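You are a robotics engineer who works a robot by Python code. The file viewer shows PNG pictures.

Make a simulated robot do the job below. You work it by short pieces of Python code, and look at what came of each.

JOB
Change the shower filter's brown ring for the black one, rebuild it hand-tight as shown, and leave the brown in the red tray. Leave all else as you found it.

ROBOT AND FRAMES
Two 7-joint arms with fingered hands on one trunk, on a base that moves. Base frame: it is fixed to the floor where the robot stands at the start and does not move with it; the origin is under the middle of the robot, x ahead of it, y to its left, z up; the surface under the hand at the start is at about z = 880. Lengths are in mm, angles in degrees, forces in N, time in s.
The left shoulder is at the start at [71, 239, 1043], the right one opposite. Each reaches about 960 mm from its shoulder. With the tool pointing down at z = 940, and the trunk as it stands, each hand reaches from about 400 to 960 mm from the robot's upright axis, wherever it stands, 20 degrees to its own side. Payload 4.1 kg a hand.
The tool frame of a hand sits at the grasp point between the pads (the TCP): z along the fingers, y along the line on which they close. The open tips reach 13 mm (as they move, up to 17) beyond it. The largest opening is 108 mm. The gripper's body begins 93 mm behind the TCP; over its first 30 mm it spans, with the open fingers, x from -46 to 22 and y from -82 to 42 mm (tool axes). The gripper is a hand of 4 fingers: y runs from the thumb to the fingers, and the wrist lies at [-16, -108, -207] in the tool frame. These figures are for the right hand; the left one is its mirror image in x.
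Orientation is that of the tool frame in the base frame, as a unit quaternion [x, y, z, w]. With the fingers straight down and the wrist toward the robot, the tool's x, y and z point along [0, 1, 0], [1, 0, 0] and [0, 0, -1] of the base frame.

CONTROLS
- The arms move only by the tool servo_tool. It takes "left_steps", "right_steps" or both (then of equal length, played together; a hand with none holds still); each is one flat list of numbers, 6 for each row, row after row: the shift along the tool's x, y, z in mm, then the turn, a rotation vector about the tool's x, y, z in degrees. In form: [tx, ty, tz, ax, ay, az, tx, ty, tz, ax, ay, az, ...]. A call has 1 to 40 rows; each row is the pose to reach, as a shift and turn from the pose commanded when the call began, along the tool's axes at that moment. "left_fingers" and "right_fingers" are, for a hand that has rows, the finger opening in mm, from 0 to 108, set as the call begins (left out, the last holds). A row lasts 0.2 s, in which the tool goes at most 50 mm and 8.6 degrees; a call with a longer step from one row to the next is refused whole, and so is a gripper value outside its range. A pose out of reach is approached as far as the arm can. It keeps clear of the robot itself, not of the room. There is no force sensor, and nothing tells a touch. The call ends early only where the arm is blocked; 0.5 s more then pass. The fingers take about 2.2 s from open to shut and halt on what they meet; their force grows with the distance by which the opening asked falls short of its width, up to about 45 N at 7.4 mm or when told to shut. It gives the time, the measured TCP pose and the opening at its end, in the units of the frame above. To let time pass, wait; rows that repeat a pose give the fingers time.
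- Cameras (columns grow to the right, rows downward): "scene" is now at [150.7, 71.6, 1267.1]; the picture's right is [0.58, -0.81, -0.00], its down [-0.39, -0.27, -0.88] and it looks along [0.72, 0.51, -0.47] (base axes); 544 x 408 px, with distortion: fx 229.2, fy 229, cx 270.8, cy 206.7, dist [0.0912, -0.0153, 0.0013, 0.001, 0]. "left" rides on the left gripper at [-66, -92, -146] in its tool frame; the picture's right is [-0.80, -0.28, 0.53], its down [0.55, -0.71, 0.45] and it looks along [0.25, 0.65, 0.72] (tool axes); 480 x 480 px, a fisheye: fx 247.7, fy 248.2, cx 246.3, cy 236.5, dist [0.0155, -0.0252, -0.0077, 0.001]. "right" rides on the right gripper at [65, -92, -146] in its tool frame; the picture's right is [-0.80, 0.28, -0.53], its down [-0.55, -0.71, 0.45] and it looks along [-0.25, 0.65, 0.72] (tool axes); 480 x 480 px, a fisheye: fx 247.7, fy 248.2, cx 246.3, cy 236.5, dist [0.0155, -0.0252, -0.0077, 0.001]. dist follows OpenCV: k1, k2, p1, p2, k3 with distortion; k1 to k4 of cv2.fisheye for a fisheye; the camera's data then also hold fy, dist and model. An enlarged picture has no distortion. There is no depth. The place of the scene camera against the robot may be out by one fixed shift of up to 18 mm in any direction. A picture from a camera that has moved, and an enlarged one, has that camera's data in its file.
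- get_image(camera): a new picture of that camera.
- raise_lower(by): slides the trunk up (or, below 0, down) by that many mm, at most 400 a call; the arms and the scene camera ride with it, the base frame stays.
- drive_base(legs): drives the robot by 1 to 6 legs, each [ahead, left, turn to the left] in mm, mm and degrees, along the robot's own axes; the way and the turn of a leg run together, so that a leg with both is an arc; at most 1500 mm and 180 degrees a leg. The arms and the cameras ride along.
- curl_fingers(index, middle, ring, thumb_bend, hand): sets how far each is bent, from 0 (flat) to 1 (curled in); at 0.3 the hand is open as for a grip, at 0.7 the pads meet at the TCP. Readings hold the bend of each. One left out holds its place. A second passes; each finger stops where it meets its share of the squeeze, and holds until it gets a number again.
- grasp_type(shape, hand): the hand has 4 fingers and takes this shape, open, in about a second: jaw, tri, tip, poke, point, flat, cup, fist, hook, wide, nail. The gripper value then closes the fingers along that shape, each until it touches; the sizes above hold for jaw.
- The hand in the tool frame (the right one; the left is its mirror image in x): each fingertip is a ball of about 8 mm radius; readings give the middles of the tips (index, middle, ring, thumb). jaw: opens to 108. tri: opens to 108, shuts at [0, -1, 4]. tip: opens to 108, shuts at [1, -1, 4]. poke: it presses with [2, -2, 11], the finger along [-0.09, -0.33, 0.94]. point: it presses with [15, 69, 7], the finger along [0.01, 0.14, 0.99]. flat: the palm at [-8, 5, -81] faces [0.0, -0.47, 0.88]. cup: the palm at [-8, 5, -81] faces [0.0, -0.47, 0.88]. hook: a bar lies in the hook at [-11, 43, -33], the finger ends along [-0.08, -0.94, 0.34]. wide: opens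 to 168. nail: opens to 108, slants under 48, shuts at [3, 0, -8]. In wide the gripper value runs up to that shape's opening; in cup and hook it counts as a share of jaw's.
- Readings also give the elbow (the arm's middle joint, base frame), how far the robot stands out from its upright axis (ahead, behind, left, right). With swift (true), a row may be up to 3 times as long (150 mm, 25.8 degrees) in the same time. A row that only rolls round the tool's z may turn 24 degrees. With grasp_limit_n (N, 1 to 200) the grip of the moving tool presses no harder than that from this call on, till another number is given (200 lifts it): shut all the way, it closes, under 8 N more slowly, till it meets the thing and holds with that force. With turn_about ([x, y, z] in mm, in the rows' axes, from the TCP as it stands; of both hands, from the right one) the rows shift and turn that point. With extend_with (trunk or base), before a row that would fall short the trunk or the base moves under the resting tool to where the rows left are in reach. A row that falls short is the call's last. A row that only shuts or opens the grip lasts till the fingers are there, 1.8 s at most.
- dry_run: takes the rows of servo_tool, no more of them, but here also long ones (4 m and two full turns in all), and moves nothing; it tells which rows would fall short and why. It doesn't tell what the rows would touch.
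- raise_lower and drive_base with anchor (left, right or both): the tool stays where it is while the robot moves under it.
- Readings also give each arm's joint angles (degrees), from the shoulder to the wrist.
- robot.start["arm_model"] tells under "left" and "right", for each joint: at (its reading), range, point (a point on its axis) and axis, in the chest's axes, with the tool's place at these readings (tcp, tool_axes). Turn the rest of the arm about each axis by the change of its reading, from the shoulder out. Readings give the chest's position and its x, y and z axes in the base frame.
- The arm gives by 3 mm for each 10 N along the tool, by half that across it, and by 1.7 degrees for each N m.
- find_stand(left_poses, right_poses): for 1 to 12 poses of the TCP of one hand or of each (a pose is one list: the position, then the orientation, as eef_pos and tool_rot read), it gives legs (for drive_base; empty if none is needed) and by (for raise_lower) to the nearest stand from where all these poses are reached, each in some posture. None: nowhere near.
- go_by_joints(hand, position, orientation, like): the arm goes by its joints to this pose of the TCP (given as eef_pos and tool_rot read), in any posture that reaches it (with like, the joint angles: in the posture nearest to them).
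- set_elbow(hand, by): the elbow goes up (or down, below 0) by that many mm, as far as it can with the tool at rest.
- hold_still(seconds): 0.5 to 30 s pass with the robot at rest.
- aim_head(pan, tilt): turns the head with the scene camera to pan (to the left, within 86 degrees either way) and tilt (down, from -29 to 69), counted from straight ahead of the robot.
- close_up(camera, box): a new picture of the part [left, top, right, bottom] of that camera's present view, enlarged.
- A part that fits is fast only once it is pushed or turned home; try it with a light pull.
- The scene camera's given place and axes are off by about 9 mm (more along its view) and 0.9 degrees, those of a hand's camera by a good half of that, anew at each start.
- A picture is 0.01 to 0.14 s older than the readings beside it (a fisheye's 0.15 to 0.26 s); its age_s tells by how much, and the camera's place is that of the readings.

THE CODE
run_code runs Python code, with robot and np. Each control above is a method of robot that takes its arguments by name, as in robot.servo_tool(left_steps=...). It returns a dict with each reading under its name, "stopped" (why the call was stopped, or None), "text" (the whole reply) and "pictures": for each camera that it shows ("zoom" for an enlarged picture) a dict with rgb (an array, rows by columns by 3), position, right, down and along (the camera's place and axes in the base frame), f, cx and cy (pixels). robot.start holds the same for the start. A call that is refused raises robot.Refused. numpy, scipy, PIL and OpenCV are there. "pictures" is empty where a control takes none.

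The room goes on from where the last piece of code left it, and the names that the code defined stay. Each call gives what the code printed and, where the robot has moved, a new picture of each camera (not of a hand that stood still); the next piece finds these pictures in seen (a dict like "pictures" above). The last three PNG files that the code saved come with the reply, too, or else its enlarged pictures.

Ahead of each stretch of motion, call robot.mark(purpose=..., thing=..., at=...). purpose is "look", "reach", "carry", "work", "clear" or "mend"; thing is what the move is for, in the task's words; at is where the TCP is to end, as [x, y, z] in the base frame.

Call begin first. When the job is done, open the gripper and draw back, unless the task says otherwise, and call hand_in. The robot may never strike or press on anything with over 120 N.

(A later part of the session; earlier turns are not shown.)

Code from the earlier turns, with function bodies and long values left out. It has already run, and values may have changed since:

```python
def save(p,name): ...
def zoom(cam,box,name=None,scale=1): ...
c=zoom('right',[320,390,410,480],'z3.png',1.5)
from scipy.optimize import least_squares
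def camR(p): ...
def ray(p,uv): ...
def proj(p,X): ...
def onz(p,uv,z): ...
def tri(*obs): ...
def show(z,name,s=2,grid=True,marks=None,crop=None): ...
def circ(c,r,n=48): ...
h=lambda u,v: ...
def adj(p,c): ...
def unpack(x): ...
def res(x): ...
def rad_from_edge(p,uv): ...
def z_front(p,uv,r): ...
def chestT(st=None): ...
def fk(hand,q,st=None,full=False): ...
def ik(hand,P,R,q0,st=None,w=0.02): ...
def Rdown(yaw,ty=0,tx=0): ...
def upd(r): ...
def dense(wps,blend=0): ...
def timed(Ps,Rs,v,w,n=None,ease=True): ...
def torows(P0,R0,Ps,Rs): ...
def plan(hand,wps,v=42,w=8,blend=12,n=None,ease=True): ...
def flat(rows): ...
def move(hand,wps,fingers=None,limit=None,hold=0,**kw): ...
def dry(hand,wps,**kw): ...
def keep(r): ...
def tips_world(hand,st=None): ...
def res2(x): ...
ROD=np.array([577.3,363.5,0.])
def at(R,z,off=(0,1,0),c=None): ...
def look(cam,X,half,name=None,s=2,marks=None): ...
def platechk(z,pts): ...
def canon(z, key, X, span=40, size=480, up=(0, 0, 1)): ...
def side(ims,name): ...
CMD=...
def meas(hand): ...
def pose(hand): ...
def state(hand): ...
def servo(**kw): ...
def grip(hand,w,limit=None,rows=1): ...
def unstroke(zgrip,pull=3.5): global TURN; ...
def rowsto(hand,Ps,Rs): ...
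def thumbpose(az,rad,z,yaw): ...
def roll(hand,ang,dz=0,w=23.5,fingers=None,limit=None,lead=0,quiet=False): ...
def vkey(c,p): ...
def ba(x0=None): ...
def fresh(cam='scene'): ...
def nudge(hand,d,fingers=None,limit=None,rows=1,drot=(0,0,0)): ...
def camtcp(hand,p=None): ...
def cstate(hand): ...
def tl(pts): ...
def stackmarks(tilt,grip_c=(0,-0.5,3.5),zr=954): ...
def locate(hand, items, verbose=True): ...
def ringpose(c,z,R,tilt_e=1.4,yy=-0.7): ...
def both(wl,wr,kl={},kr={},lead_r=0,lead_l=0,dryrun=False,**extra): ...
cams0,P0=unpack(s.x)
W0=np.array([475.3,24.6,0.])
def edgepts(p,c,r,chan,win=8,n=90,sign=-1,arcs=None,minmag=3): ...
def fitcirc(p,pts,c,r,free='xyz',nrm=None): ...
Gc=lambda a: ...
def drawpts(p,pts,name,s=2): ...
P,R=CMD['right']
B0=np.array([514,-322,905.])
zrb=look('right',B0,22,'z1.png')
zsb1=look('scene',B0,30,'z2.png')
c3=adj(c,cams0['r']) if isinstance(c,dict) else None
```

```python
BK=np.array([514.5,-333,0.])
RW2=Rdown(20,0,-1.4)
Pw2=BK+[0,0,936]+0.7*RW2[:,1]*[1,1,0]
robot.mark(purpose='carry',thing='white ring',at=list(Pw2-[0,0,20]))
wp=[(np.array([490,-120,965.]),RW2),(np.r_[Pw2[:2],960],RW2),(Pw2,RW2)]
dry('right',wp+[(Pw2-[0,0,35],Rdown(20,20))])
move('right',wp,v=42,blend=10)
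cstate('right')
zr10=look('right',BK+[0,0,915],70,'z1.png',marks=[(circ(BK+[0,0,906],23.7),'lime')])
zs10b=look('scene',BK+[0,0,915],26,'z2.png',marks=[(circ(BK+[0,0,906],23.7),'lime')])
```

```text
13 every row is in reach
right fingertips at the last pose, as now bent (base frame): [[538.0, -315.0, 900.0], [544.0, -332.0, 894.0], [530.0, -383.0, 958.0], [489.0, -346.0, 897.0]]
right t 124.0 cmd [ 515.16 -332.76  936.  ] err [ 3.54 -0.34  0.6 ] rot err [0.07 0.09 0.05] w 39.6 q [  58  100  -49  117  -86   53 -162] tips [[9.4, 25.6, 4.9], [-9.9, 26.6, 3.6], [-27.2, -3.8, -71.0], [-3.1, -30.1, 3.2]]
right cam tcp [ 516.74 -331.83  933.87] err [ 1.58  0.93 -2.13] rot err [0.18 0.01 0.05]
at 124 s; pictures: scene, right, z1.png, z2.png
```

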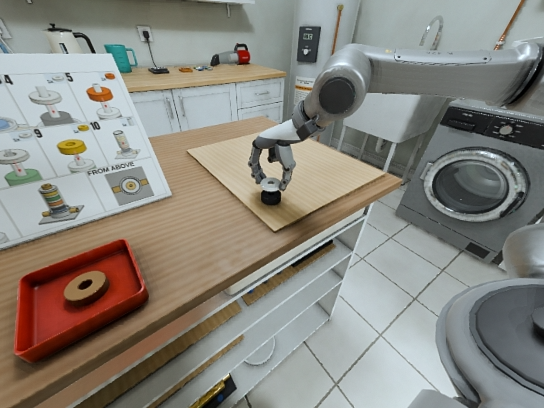

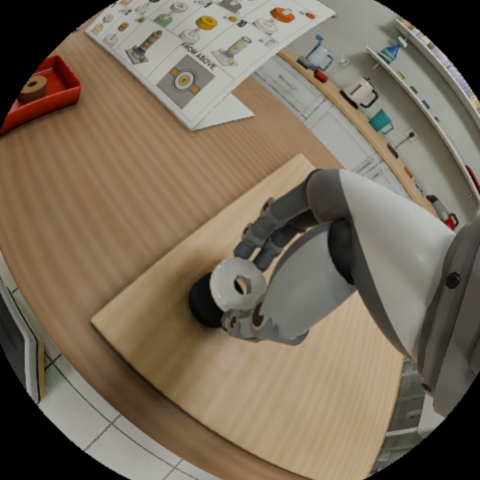

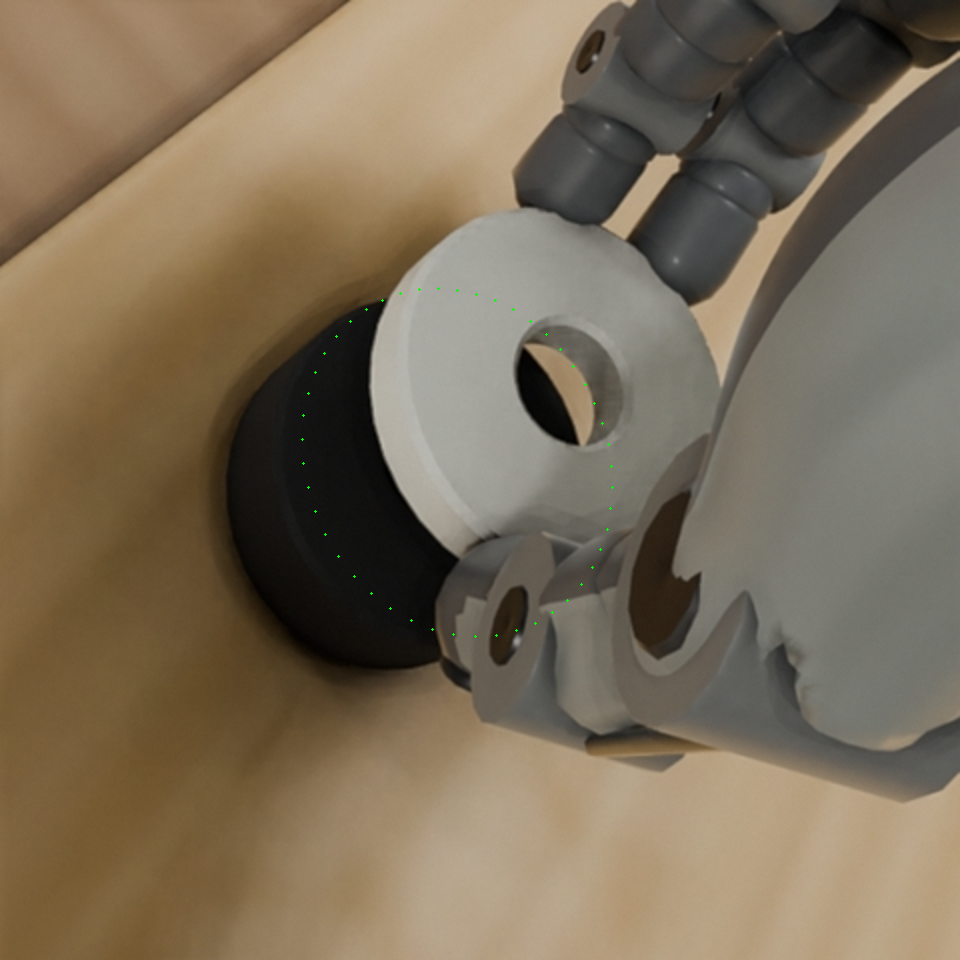

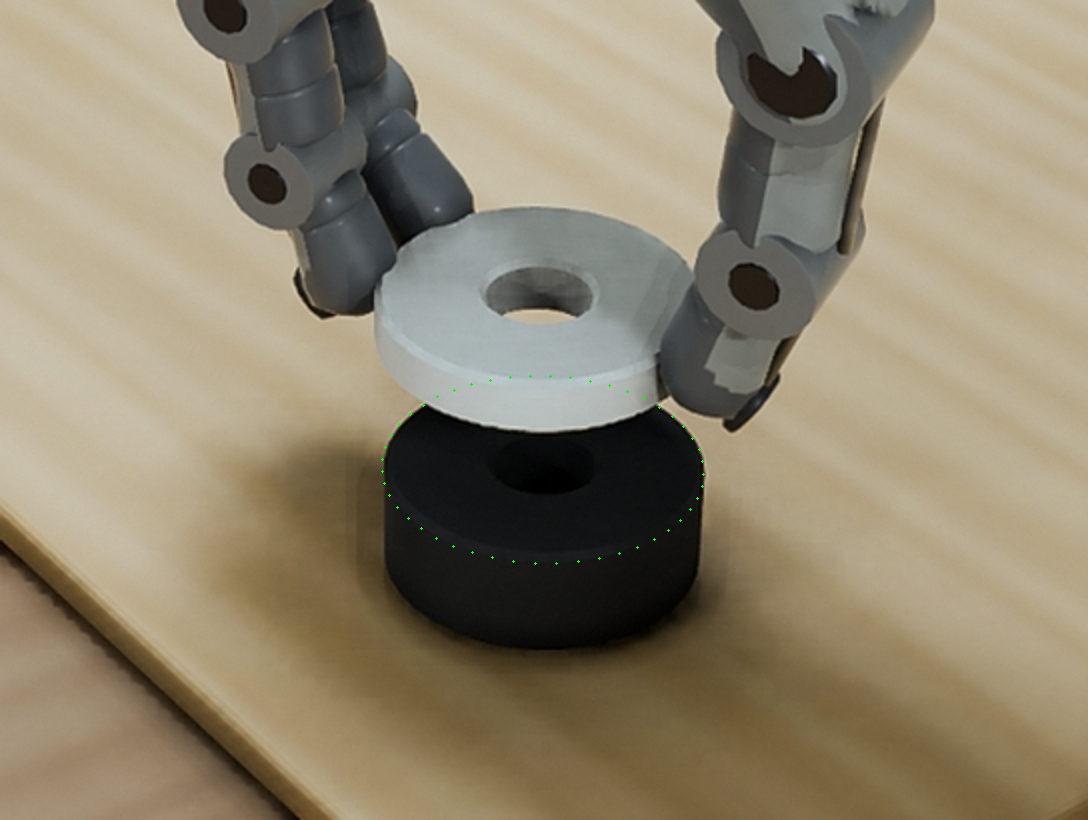

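```python
pr=adj(zr10,cams0['r']);ps=adj(zs10b,cams0['s'])
Xw,e=tri((pr,h(573,381)),(ps,h(541,292)));print('white top',Xw,e)
# shift the head camera so that both rays meet on the white ring
d=ray(pr,h(573,381));Xw_r=pr['position']+d*((Xw-pr['position'])@d)
d=ray(ps,h(541,292));Xw_s=ps['position']+d*((Xw-ps['position'])@d)
ps2=dict(ps);ps2['position']=ps['position']+(Xw_r-Xw_s);print(Xw_r)
botpts=[h(*u) for u in [(227,480),(233,440),(236,540),(262,600),(300,640),(345,663),(390,668)]]
toppts=[h(*u) for u in [(526,349),(550,378),(570,411),(579,440),(370,304),(340,321)]]
def f(x):
    r=[]
    for uv in botpts: r.append(np.linalg.norm(onz(pr,uv,x[2]-17.2)[:2]-x[:2])-23.7)
    for uv in toppts: r.append(np.linalg.norm(onz(pr,uv,x[2]-.8)[:2]-x[:2])-23.7)
    r+=list(3*np.cross(x-ps2['position'],ray(ps2,h(543,466))))
    return r
s_=least_squares(f,[514,-333,906]);Xb=s_.x;print('black top',Xb,s_.fun)
print('offset',Xb-Xw_r)
pts=edgepts(pr,Xw_r-[0,0,.8],23.7,Gc,win=5,arcs=[(-100,110)]);print(fitcirc(pr,pts,Xw_r-[0,0,.8],23.7,'xyr'))
```

```text
white top [ 512.78 -331.22  937.56] [0.63 0.63]
[ 512.32 -331.55  937.27]
black top [ 509.98 -331.2   908.22] [-0.28 -0.19 -0.59 -0.27 -0.23 -0.39 -0.78 -1.12 -1.17 -0.92 -1.13 -0.43 -0.61 -0.41 -0.94  0.3 ]
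offset [ -2.33   0.35 -29.05]
(array([ 511.15, -332.6 ,   24.19]), np.float64(0.6666666666666666), 30)
at 124 s; pictures: none, as the robot has not moved
```

```python
def relfit(zr_,zs_,wr,ws,bs,botpts,toppts,dzw=-0.3):
    pr=adj(zr_,cams0['r']);ps=adj(zs_,cams0['s']);Pc,Rc=camtcp('right',zr_)
    Xw_r=onz(pr,h(*wr),Pc[2]+dzw);d=ray(ps,h(*ws));Xw_s=ps['position']+d*((Xw_r-ps['position'])@d)
    ps2=dict(ps);ps2['position']=ps['position']+(Xw_r-Xw_s)
    def f(x):
        r=[]
        for uv in botpts: r.append(np.linalg.norm(onz(pr,uv,x[2]-17.2)[:2]-x[:2])-23.7)
        for uv in toppts: r.append(np.linalg.norm(onz(pr,uv,x[2]-.8)[:2]-x[:2])-23.7)
        return r+list(3*np.cross(x-ps2['position'],ray(ps2,h(*bs))))
    s_=least_squares(f,[514,-333,906]);print('white',Xw_r,'tool',(Xw_r-Pc)@Rc,'black',s_.x,'off',s_.x-Xw_r,s_.fun);return s_.x-Xw_r
off=relfit(zr10,zs10b,(573,381),(541,292),(543,466),botpts,toppts)
off2=relfit(zr10,zs10b,(573,381),(541,292),(543,466),botpts,toppts,-2)
```

```text
white [ 515.13 -332.25  933.57] tool [ 0.16 -1.67  0.26] black [ 511.66 -331.23  905.35] off [ -3.46   1.02 -28.22] [-0.16 -0.13 -0.35  0.1   0.26  0.2  -0.12 -0.69 -0.65 -0.3  -0.46 -0.4  -0.63 -0.06 -0.77  0.57]
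white [ 516.42 -332.57  931.87] tool [-0.59 -0.6   1.99] black [ 512.44 -331.25  904.03] off [ -3.98   1.32 -27.85] [-0.1  -0.1  -0.23  0.28  0.49  0.47  0.18 -0.49 -0.4  -0.02 -0.15 -0.39 -0.64  0.11 -0.69  0.69]
at 124 s; pictures: none, as the robot has not moved
```

```python
P,R=CMD['right']
move('right',[(P+[-3.3,1.0,-16.5],R)],v=8)
cstate('right')
zr11=look('right',BK+[-3,1,908],55,'z1.png')
zs11b=look('scene',BK+[0,0,908],20,'z2.png')
```

```text
right t 125.3 cmd [ 511.86 -331.76  919.5 ] err [ 1.74 -1.84 -0.4 ] rot err [0.07 0.09 0.05] w 39.4 q [  56  100  -50  119  -88   51 -161] tips [[8.9, 26.6, 4.5], [-10.7, 27.3, 4.7], [-27.2, -3.8, -71.0], [-3.1, -30.1, 3.2]]
right cam tcp [ 513.2  -331.24  917.71] err [ 1.34  0.52 -1.79] rot err [ 0.06 -0.11  0.12]
at 125 s; pictures: scene, right, z1.png, z2.png
```

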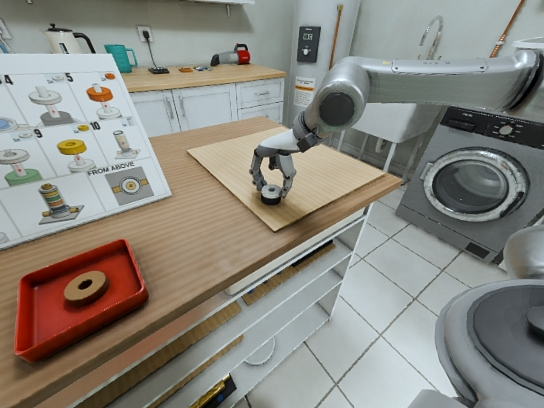

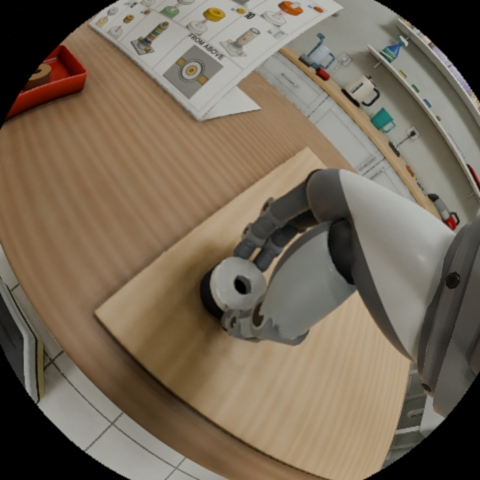

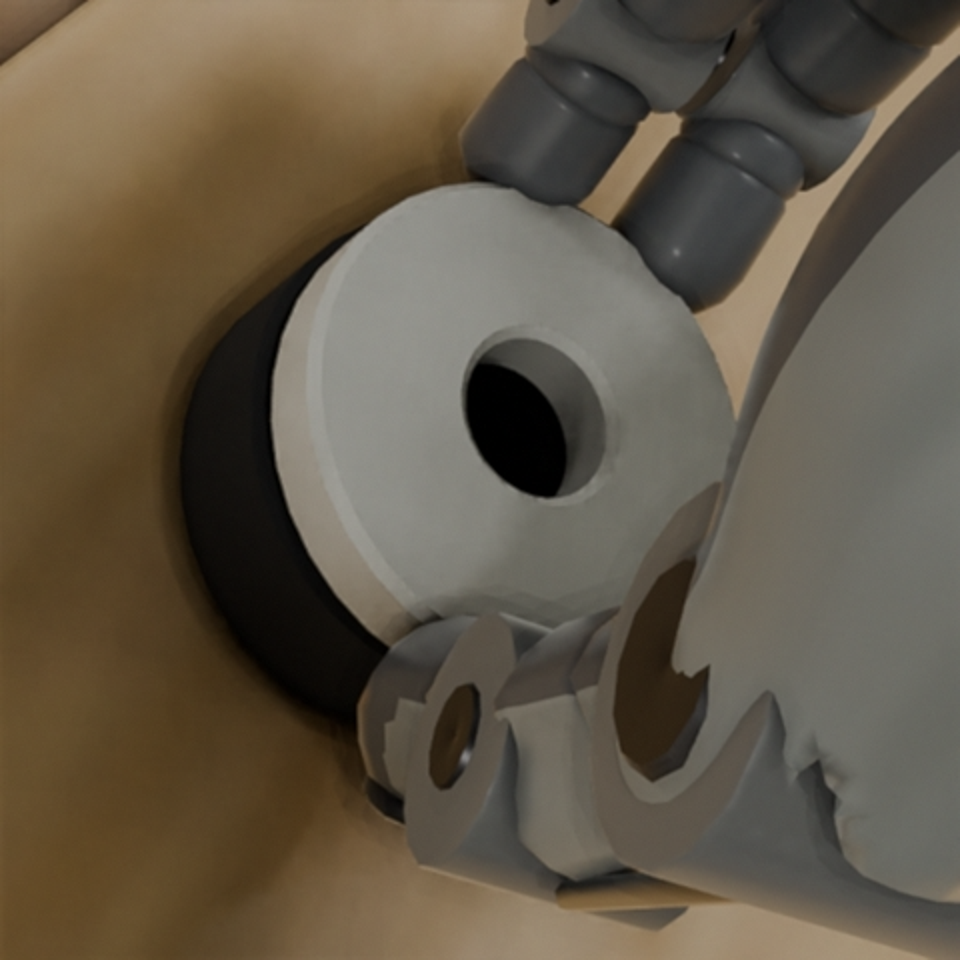

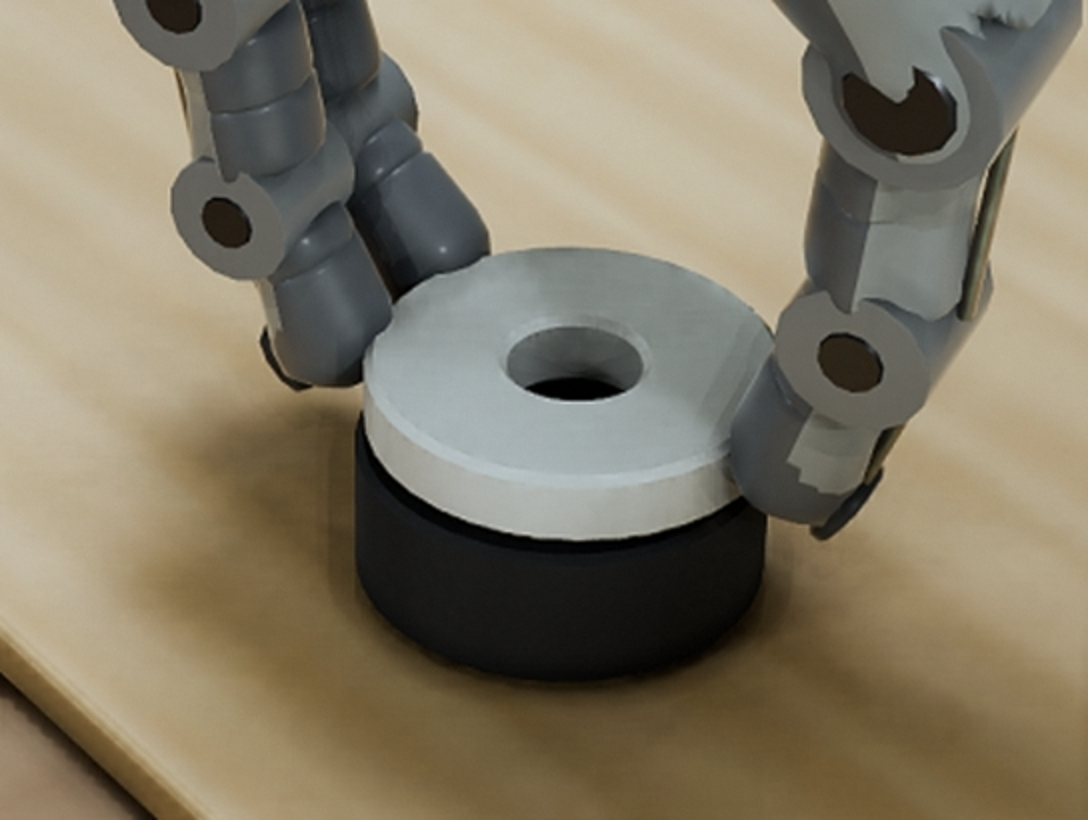

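```python
def repix(za,uv,zb):
    d=ray(za,h(*uv));return tuple(proj(zb,zb['position']+500*d)[0]*2+.5)
bs=repix(zs10b,(543,466),zs11b);print(bs)
botpts=[h(*u) for u in [(181,470),(186,425),(197,560),(235,630),(290,690),(340,716)]]
off=relfit(zr11,zs11b,(540,410),(577,357),bs,botpts,[h(340,241),h(355,231)])
```

```text
(np.float64(563.5958552225177), np.float64(442.50000291839285))
white [ 511.78 -331.52  917.41] tool [ 0.22 -1.43  0.27] black [ 513.56 -331.28  904.77] off [  1.78   0.23 -12.64] [-0.02 -0.07 -0.07 -0.15  0.23  0.11 -0.    0.18  0.02  0.01  0.01]
at 125 s; pictures: none, as the robot has not moved
```

```python
P,R=CMD['right']
move('right',[(P+[1.7,0.4,-1.2],R),(P+[1.7,0.4,-3.6],R)],v=4,blend=0)
zr12=look('right',BK+[-1,1,908],55,'z1.png')
zs12b=look('scene',BK+[0,0,908],20,'z2.png')
```

```text
right t 126.4 cmd [ 513.56 -331.36  915.9 ] err [ 0.44 -2.54  1.5 ] rot err [ 0.    0.   -0.04] w 39.4 q [  56  100  -50  118  -88   51 -161] tips [[8.9, 26.6, 4.5], [-10.0, 27.4, 4.2], [-27.2, -3.8, -71.0], [-3.1, -30.1, 3.2]]
at 126 s; pictures: scene, z1.png, z2.png
```

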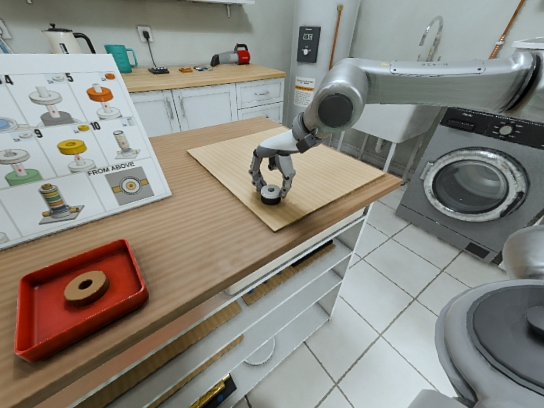

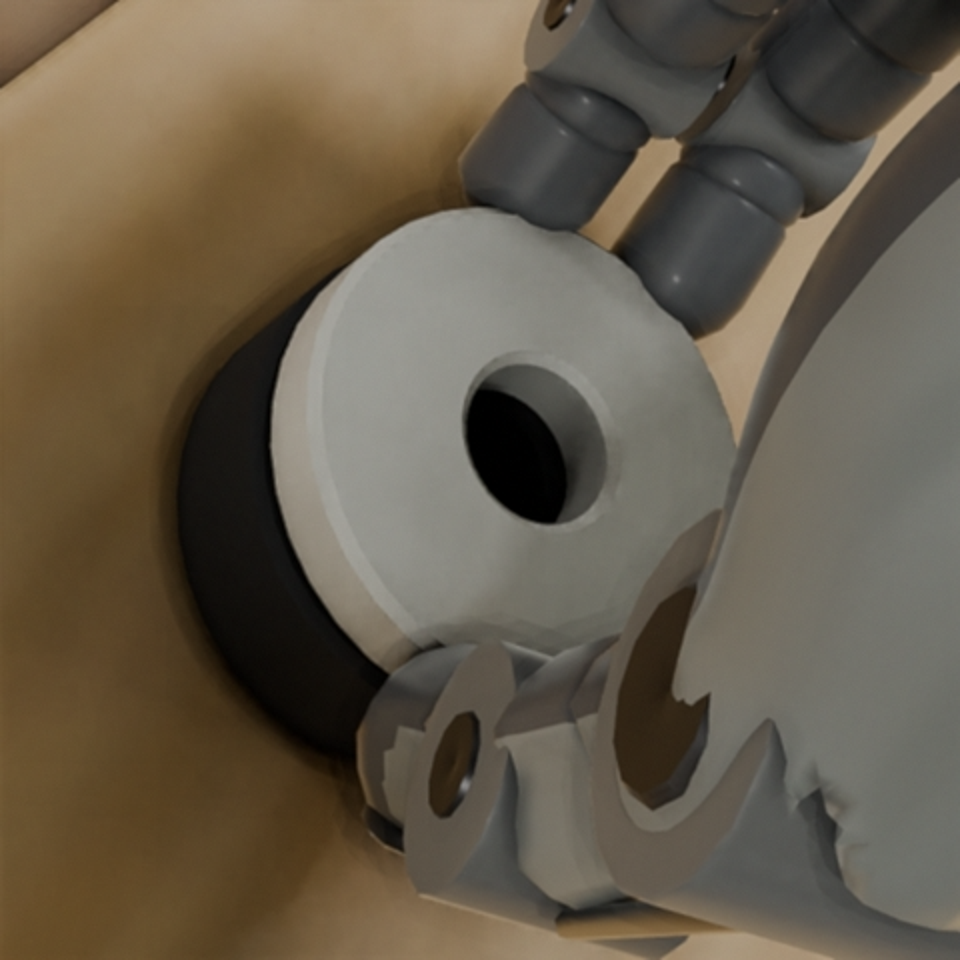

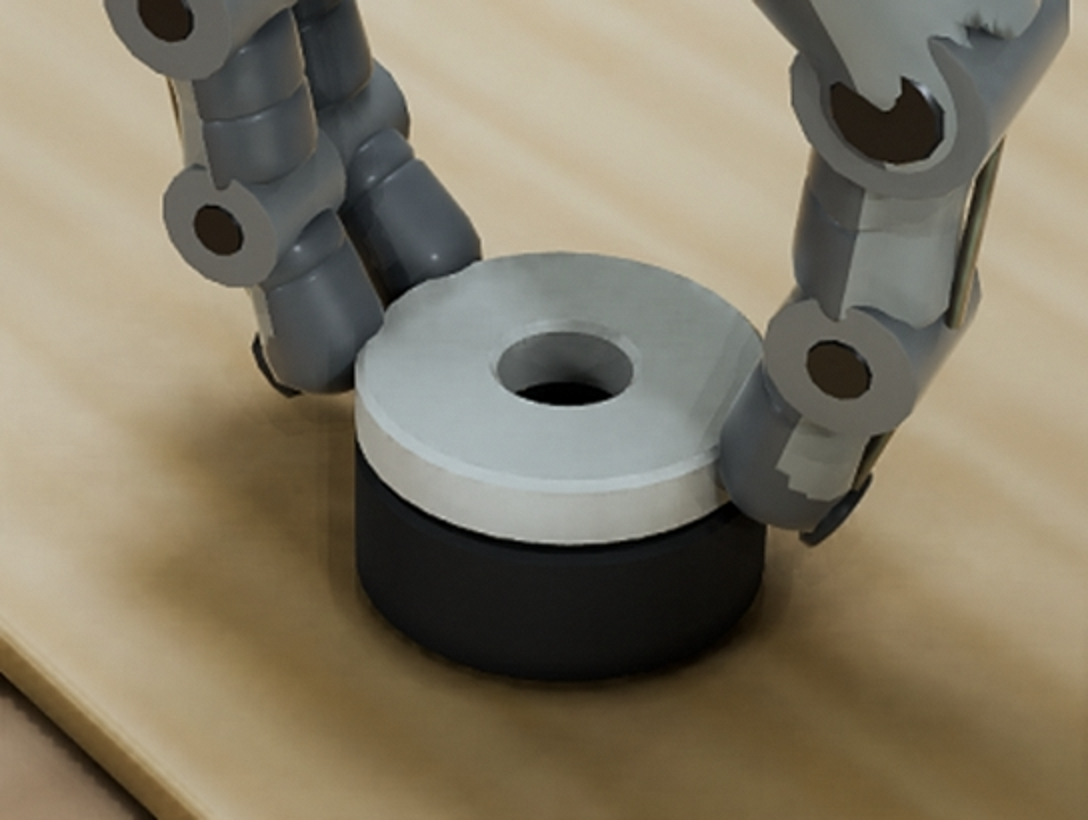

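```python
bs=repix(zs10b,(543,466),zs12b);print(bs)
botpts=[h(*u) for u in [(178,505),(184,455),(194,595),(233,668),(290,729),(340,755)]]
off=relfit(zr12,zs12b,(540,437),(567,362),bs,botpts,[h(330,279)])
```

```text
(np.float64(563.4901446102918), np.float64(444.0339747651904))
white [ 513.38 -332.98  915.91] tool [ 0.25 -1.44  0.27] black [ 513.93 -333.21  904.23] off [  0.55  -0.23 -11.68] [ 0.02 -0.01 -0.08 -0.15  0.18  0.1   0.08  0.01 -0.01  0.02]
at 126 s; pictures: none, as the robot has not moved
```

```python
P,R=CMD['right']
move('right',[(P+[0.3,-0.1,-2.0],R)],v=4,blend=0)
robot.mark(purpose='clear',thing='white ring',at=list(CMD['right'][0]))
grip('right',64)
cstate('right')
zr13=look('right',BK+[-1,1,908],55,'z1.png')
zs13b=look('scene',BK+[0,0,908],20,'z2.png')
```

```text
right t 127.3 cmd [ 513.86 -331.46  913.9 ] err [ 1.84 -1.54  2.1 ] rot err [ 0.    0.   -0.04] w 39.3 q [  56  100  -50  118  -88   51 -161] tips [[9.7, 25.7, 5.2], [-10.3, 26.0, 3.6], [-27.2, -3.8, -71.0], [-3.1, -30.1, 3.2]]
right t 129.0 cmd [ 513.86 -331.46  913.9 ] err [ 1.14 -3.54  0.3 ] rot err [ 0.   -0.    0.05] w 64.3 q [  56  100  -50  118  -88   51 -161] tips [[8.1, 38.6, 5.0], [-8.5, 39.1, 4.4], [-26.8, -8.4, -59.5], [-3.1, -39.4, 3.2]]
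right cam tcp [ 515.39 -332.61  913.79] err [ 1.53 -1.15 -0.12] rot err [0.1  0.03 0.1 ]
at 129 s; pictures: scene, right, z1.png, z2.png
```

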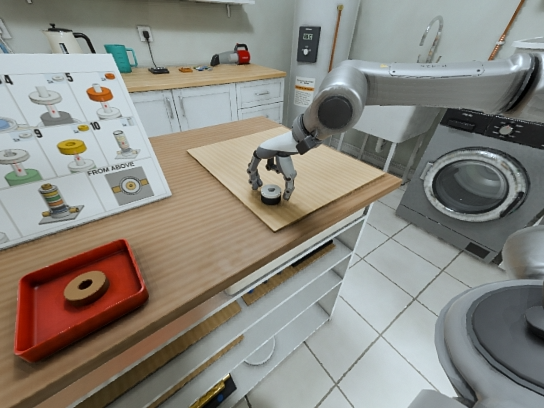

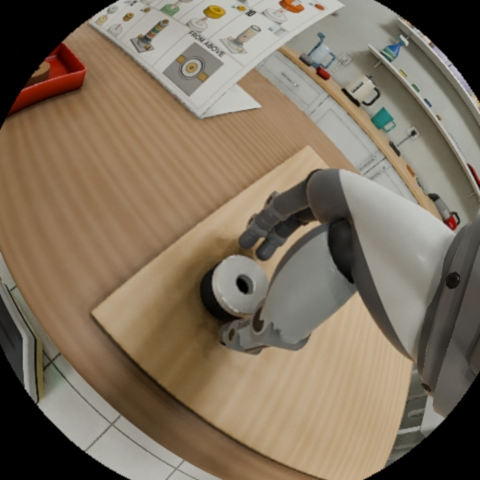

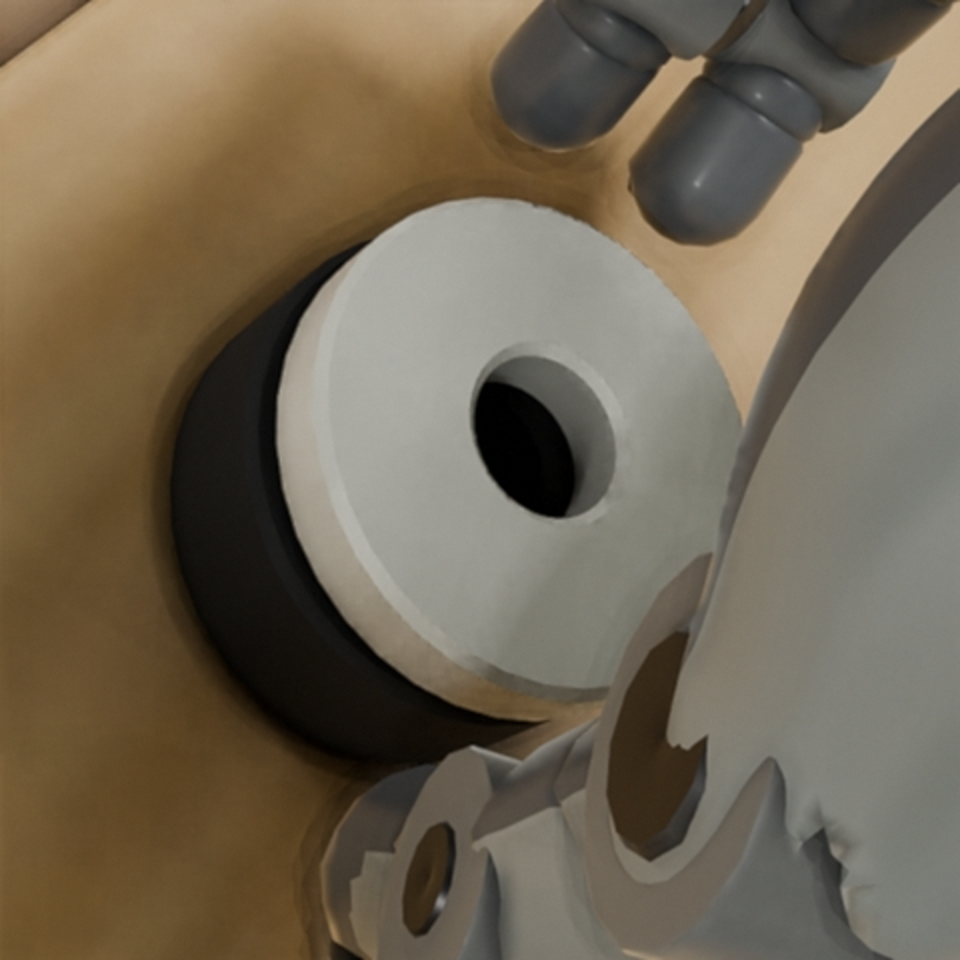

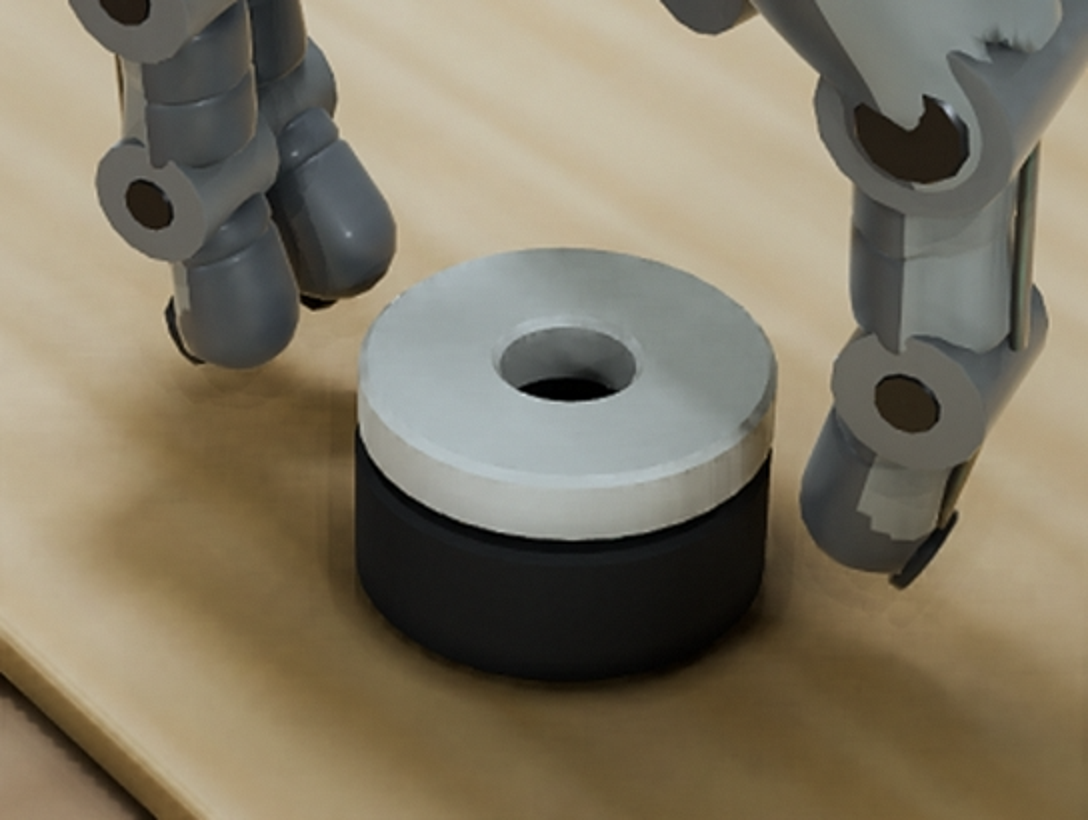

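```python
pr=adj(zr13,cams0['r']);ps=adj(zs13b,cams0['s']);Pc,Rc=camtcp('right',zr13)
c0=onz(pr,h(548,430),Pc[2]-0.3)
lum=lambda a:a.mean(-1)
wpts=[h(*u) for u in [(490,198),(560,214),(640,261),(700,331),(738,415),(420,212),(370,242),(317,370),(324,470),(360,555),(440,650),(520,692),(590,701)]]
x,q,n=fitcirc(pr,wpts,c0-[0,0,.8],23.7);print('white',x,q,'top over tcp',x[2]+.8-Pc[2]);Ww=x+[0,0,.8]
bp=[h(*u) for u in [(171,495),(177,440),(186,590),(228,668),(285,725),(345,757),(400,764)]]
for hh in (26.2,25.2):
    x,q,n=fitcirc(pr,bp,Ww-[0,0,hh],23.7,'xy');print('black',x,x-Ww[:2],q)
Bw=np.r_[fitcirc(pr,bp,Ww-[0,0,26.2],23.7,'xy')[0],Ww[2]-9]
dry('right',[(ringpose(Bw,903,Rdown(-45,20)),Rdown(-45,20))])
```

```text
white [ 514.64 -333.61  914.51] 0.9230769230769231 top over tcp 1.5241137633747712
black [ 512.76 -332.32] [-1.88  1.29] 1.0
black [ 512.25 -332.22] [-2.39  1.39] 1.0
11 every row is in reach
right fingertips at the last pose, as now bent (base frame): [[548.0, -355.0, 902.0], [536.0, -367.0, 897.0], [475.0, -362.0, 950.0], [483.0, -309.0, 899.0]]
at 129 s; pictures: scene
```

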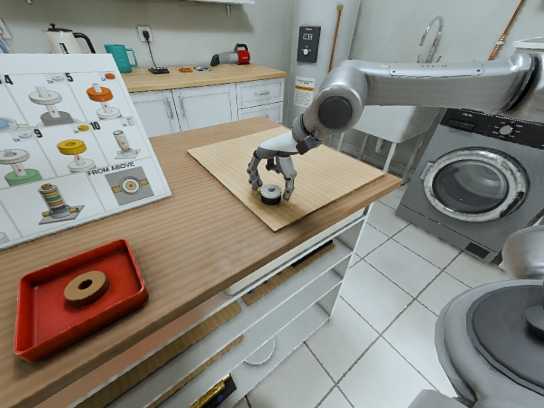

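```python
BKC=np.array([511.3,-331.3,0.])
RB=Rdown(-45,19)
Pk=ringpose(BKC,903.6,RB)
robot.mark(purpose='reach',thing='black ring',at=list(Pk))
P,R=CMD['right']
move('right',[(np.r_[Pk[:2],910],Rdown(-25,13)),(Pk,RB)],v=10,w=8,blend=5)
cstate('right')
zr14=look('right',BK+[-1,1,908],65,'z1.png')
zs14b=look('scene',BK+[0,0,908],24,'z2.png')
```

```text
right t 131.7 cmd [ 510.8  -332.79  903.6 ] err [ 1.3  -2.21  0.3 ] rot err [-0.03  0.15 -0.33] w 64.4 q [  60   94  -48  132 -116   81  -71] tips [[8.1, 38.6, 5.0], [-9.1, 40.3, 3.9], [-26.8, -8.4, -59.5], [-3.1, -39.4, 3.2]]
right cam tcp [ 511.34 -333.84  904.54] err [ 0.53 -1.06  0.93] rot err [ 0.18  0.1  -0.26]
at 132 s; pictures: scene, right, z1.png, z2.png
```

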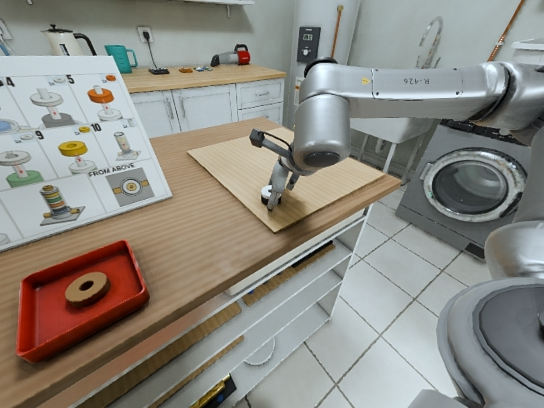

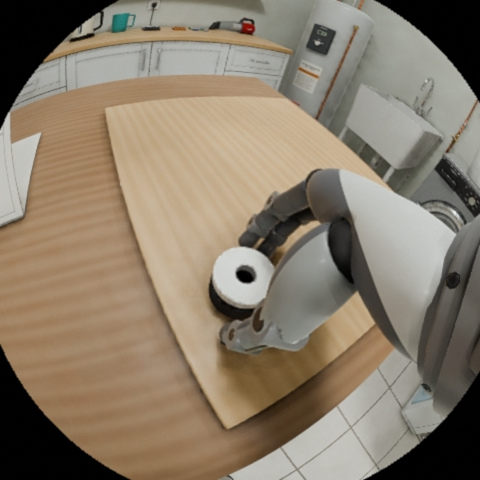

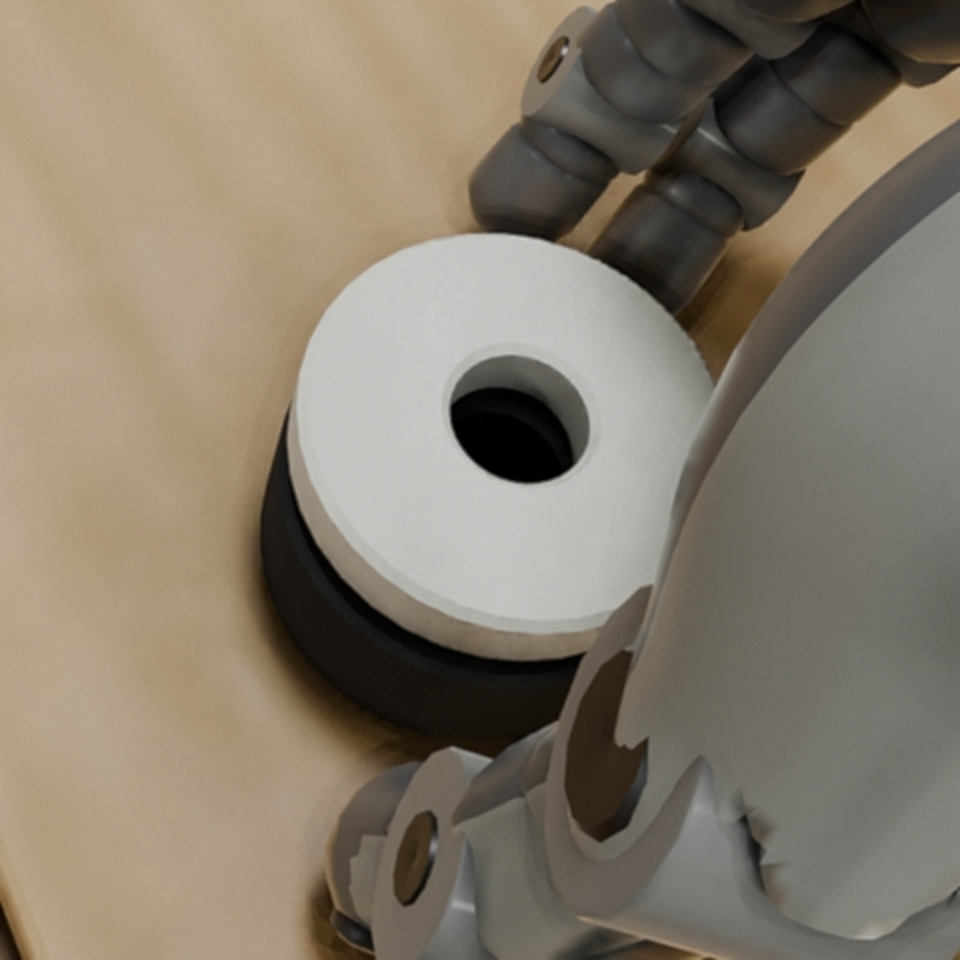

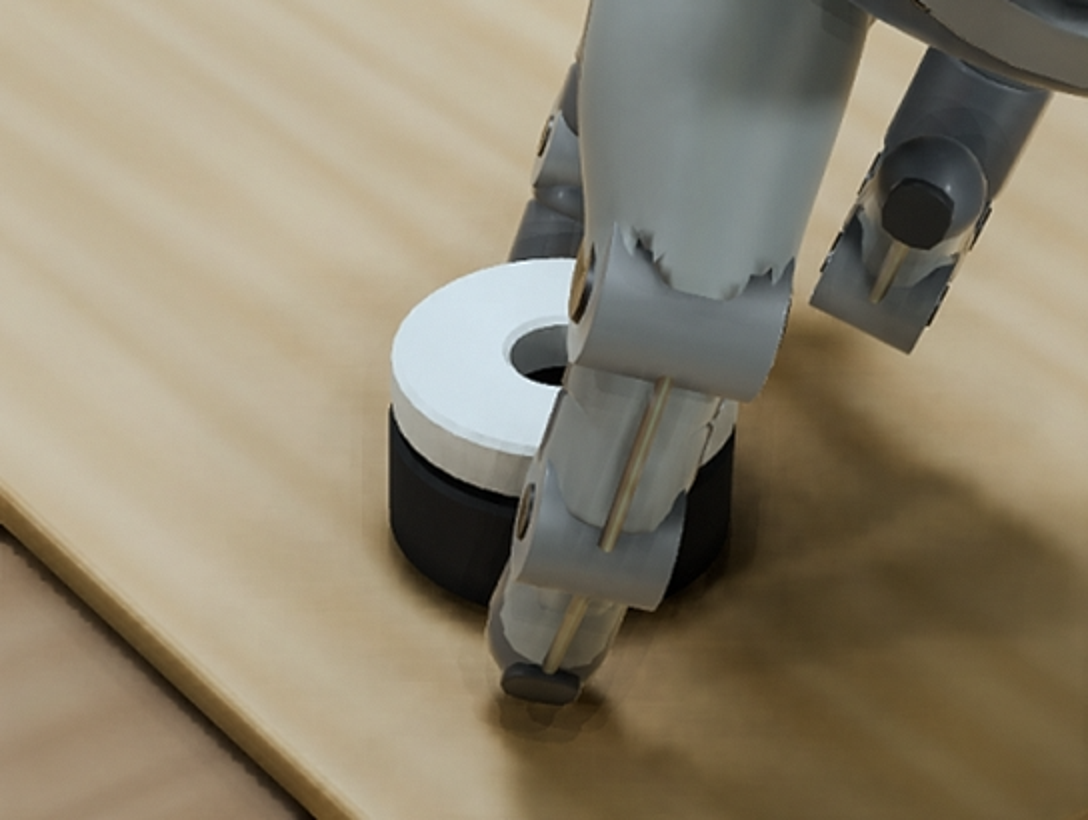

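```python
def pairfit(z_,wp_,bp_):
    pr=adj(z_,cams0['r']);Pc,Rc=camtcp('right',z_)
    x,q,n=fitcirc(pr,[h(*u) for u in wp_],Pc+[0,0,10],23.7);Ww=x+[0,0,.8]
    xb,qb,n=fitcirc(pr,[h(*u) for u in bp_],Ww-[0,0,26.2],23.7,'xy');Bc=np.r_[xb,Ww[2]-9]
    e=Rc[:,0].copy();e[2]=0;e/=np.linalg.norm(e);y=Rc[:,1]
    print('white top',Ww,q,'black top',Bc,qb,'| black vs tcp: e %.2f y %.2f z %.2f'%((Bc-Pc)@e,(Bc-Pc)@y,(Bc-Pc)[2]),'| white vs black: e %.2f y %.2f'%((Ww-Bc)@e,(Ww-Bc)@y))
    return Ww,Bc
Ww,Bc=pairfit(zr14,[(500,233),(440,240),(380,262),(330,307),(298,372),(590,258),(660,302),(705,360),(296,430),(330,525),(400,590),(480,625),(540,633)],[(261,540),(270,590),(310,662),(360,705),(420,731),(470,739)])
```

```text
white top [ 513.26 -333.3   916.19] 0.9230769230769231 black top [ 511.89 -332.24  907.19] 1.0 | black vs tcp: e 1.53 y -0.74 z 2.65 | white vs black: e 0.21 y 1.71
at 132 s; pictures: none, as the robot has not moved
```

```python
nudge('right',[0,0,0.5],fingers=0,limit=10,rows=7)
zr15=look('right',BK+[-1,1,908],65,'z1.png')
zs15b=look('scene',BK+[0,0,908],24,'z2.png')
```

```text
right t 134.4 cmd [ 510.8  -332.78  904.1 ] err [ 0.4  -2.42  0.3 ] rot err [ 0.14  0.09 -0.41] w 38.7 q [  60   94  -48  132 -116   81  -71] tips [[8.9, 25.7, 5.0], [-10.3, 25.4, 4.3], [-27.4, -5.7, -69.7], [-2.6, -31.6, 2.5]]
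at 134 s; pictures: scene, right, z1.png, z2.png
```

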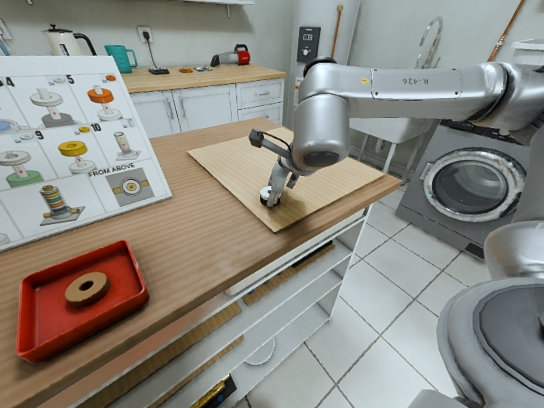

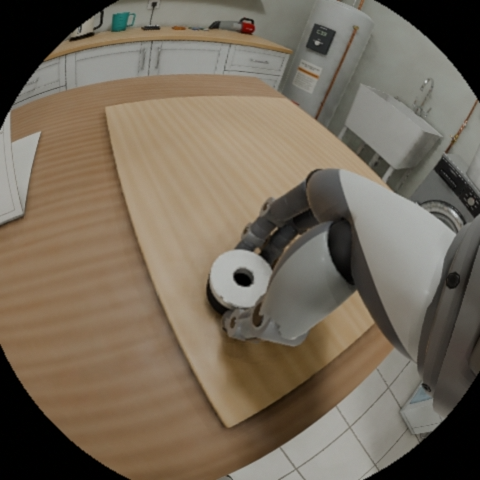

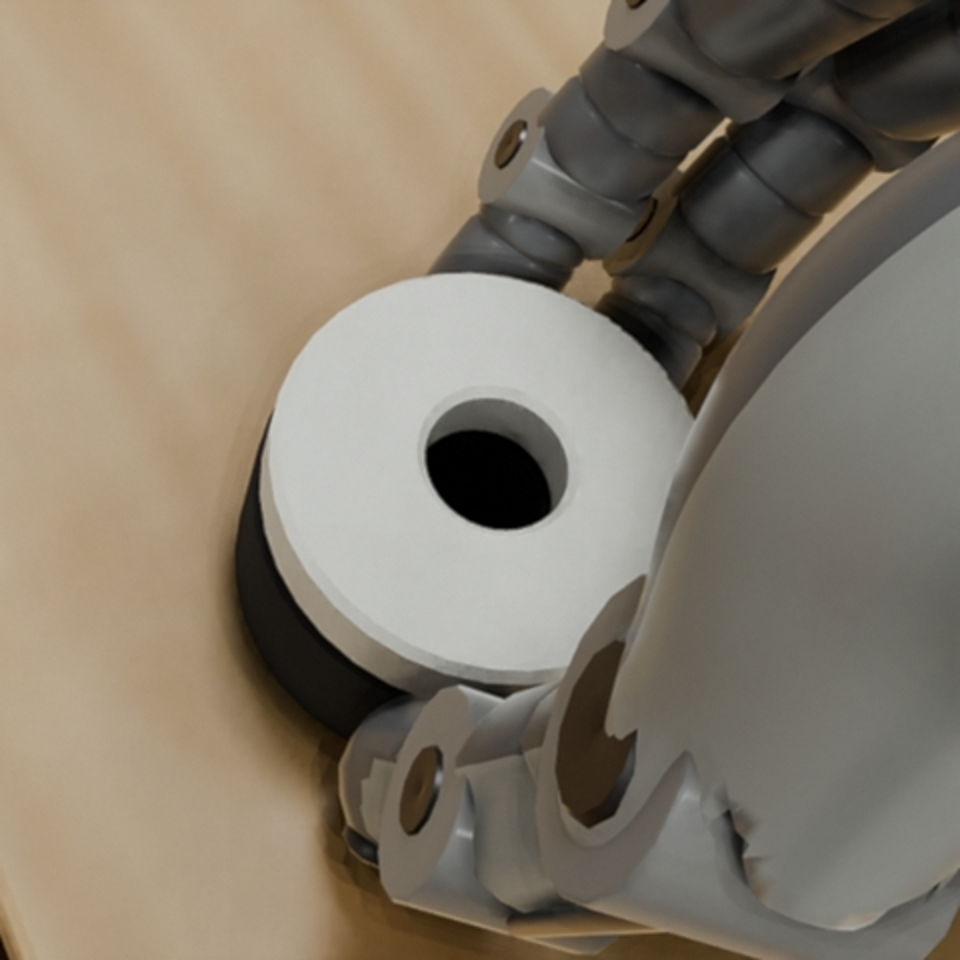

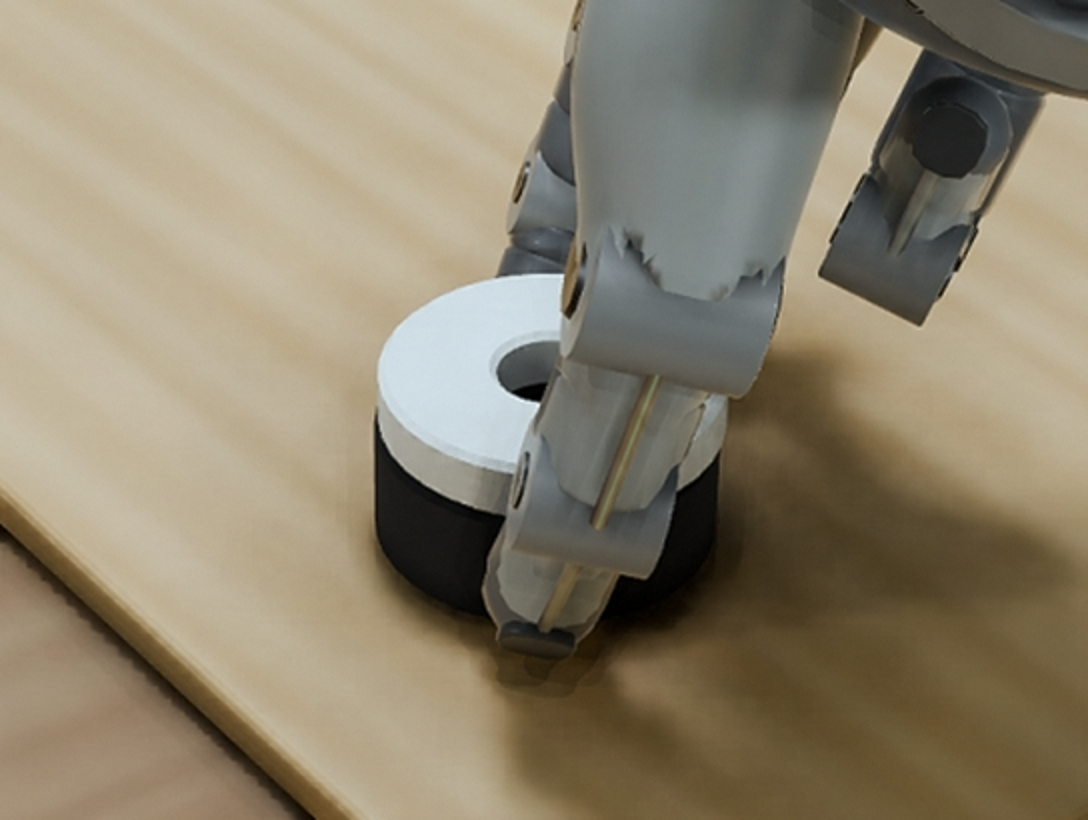

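```python
Ww,Bc=pairfit(zr15,[(470,272),(410,279),(350,305),(300,351),(274,405),(560,295),(630,337),(680,396),(271,470),(300,560),(370,635),(450,672),(520,684)],[(236,570),(245,625),(280,685),(330,730)])
RR2=Rdown(20,19)
Pr=ringpose(ROD,1064,RR2,2.5,-2.5)
robot.mark(purpose='carry',thing='black ring with the white one on it',at=list(ringpose(ROD,934.5,RR2,2.5,-2.5)))
P,R=CMD['right']
wp=[(P+[0,0,60],R),(np.array([505,20,1030.]),Rdown(5,19)),(np.array([555,280,1082.]),RR2),(np.r_[Pr[:2],1080],RR2),(Pr,RR2)]
kw=dict(v=lambda p: 22 if (p[1]<-300 or p[1]>330) else 40,w=6,blend=10)
dry('right',wp,**kw)
```

```text
white top [ 510.44 -329.41  915.38] 1.0 black top [ 510.76 -329.13  906.38] 1.0 | black vs tcp: e 3.03 y -1.72 z 2.11 | white vs black: e -0.41 y -0.04
24 every row is in reach
right fingertips at the last pose, as now bent (base frame): [[601.0, 379.0, 1064.0], [606.0, 362.0, 1059.0], [591.0, 313.0, 1123.0], [552.0, 348.0, 1062.0]]
at 134 s; pictures: scene
```

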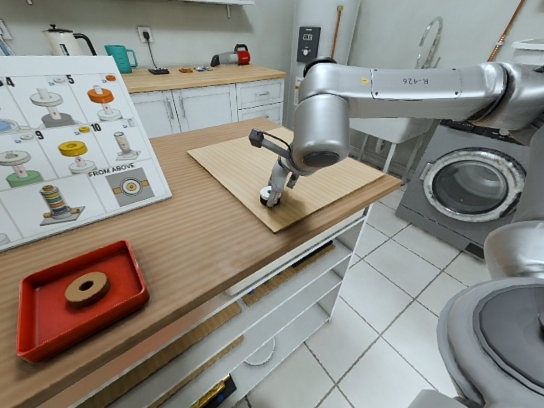

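```python
Pr=ringpose(ROD,1064,RR2,2.8,-1.9)+[1.5,0,-0.5]
wp[-2]=(np.r_[Pr[:2],1080],RR2);wp[-1]=(Pr,RR2)
move('right',wp,**kw)
upd(robot.aim_head(pan=35.5,tilt=28))
cstate('right')
zr16=look('right',ROD+[0,0,1010],100,'z1.png')
zlw16=look('left',ROD+[0,0,1010],85,'z2.png')
zs16=look('scene',ROD+[0,0,1045],24,'z3.png')
```

```text
right t 139.7 cmd [ 582.69  361.46 1063.5 ] err [-1.69 -1.56  1.7 ] rot err [-0.12 -0.35 -0.16] w 39.5 q [ 110    2  -54   48 -107   72 -124] tips [[8.8, 27.3, 3.4], [-10.3, 25.4, 4.3], [-27.0, -4.6, -70.4], [-2.1, -30.4, 3.4]]
right cam tcp [ 581.18  361.25 1063.97] err [-1.51 -0.21  0.47] rot err [-0.03 -0.21 -0.17]
at 142 s; pictures: scene, right, z1.png, z2.png, z3.png
```

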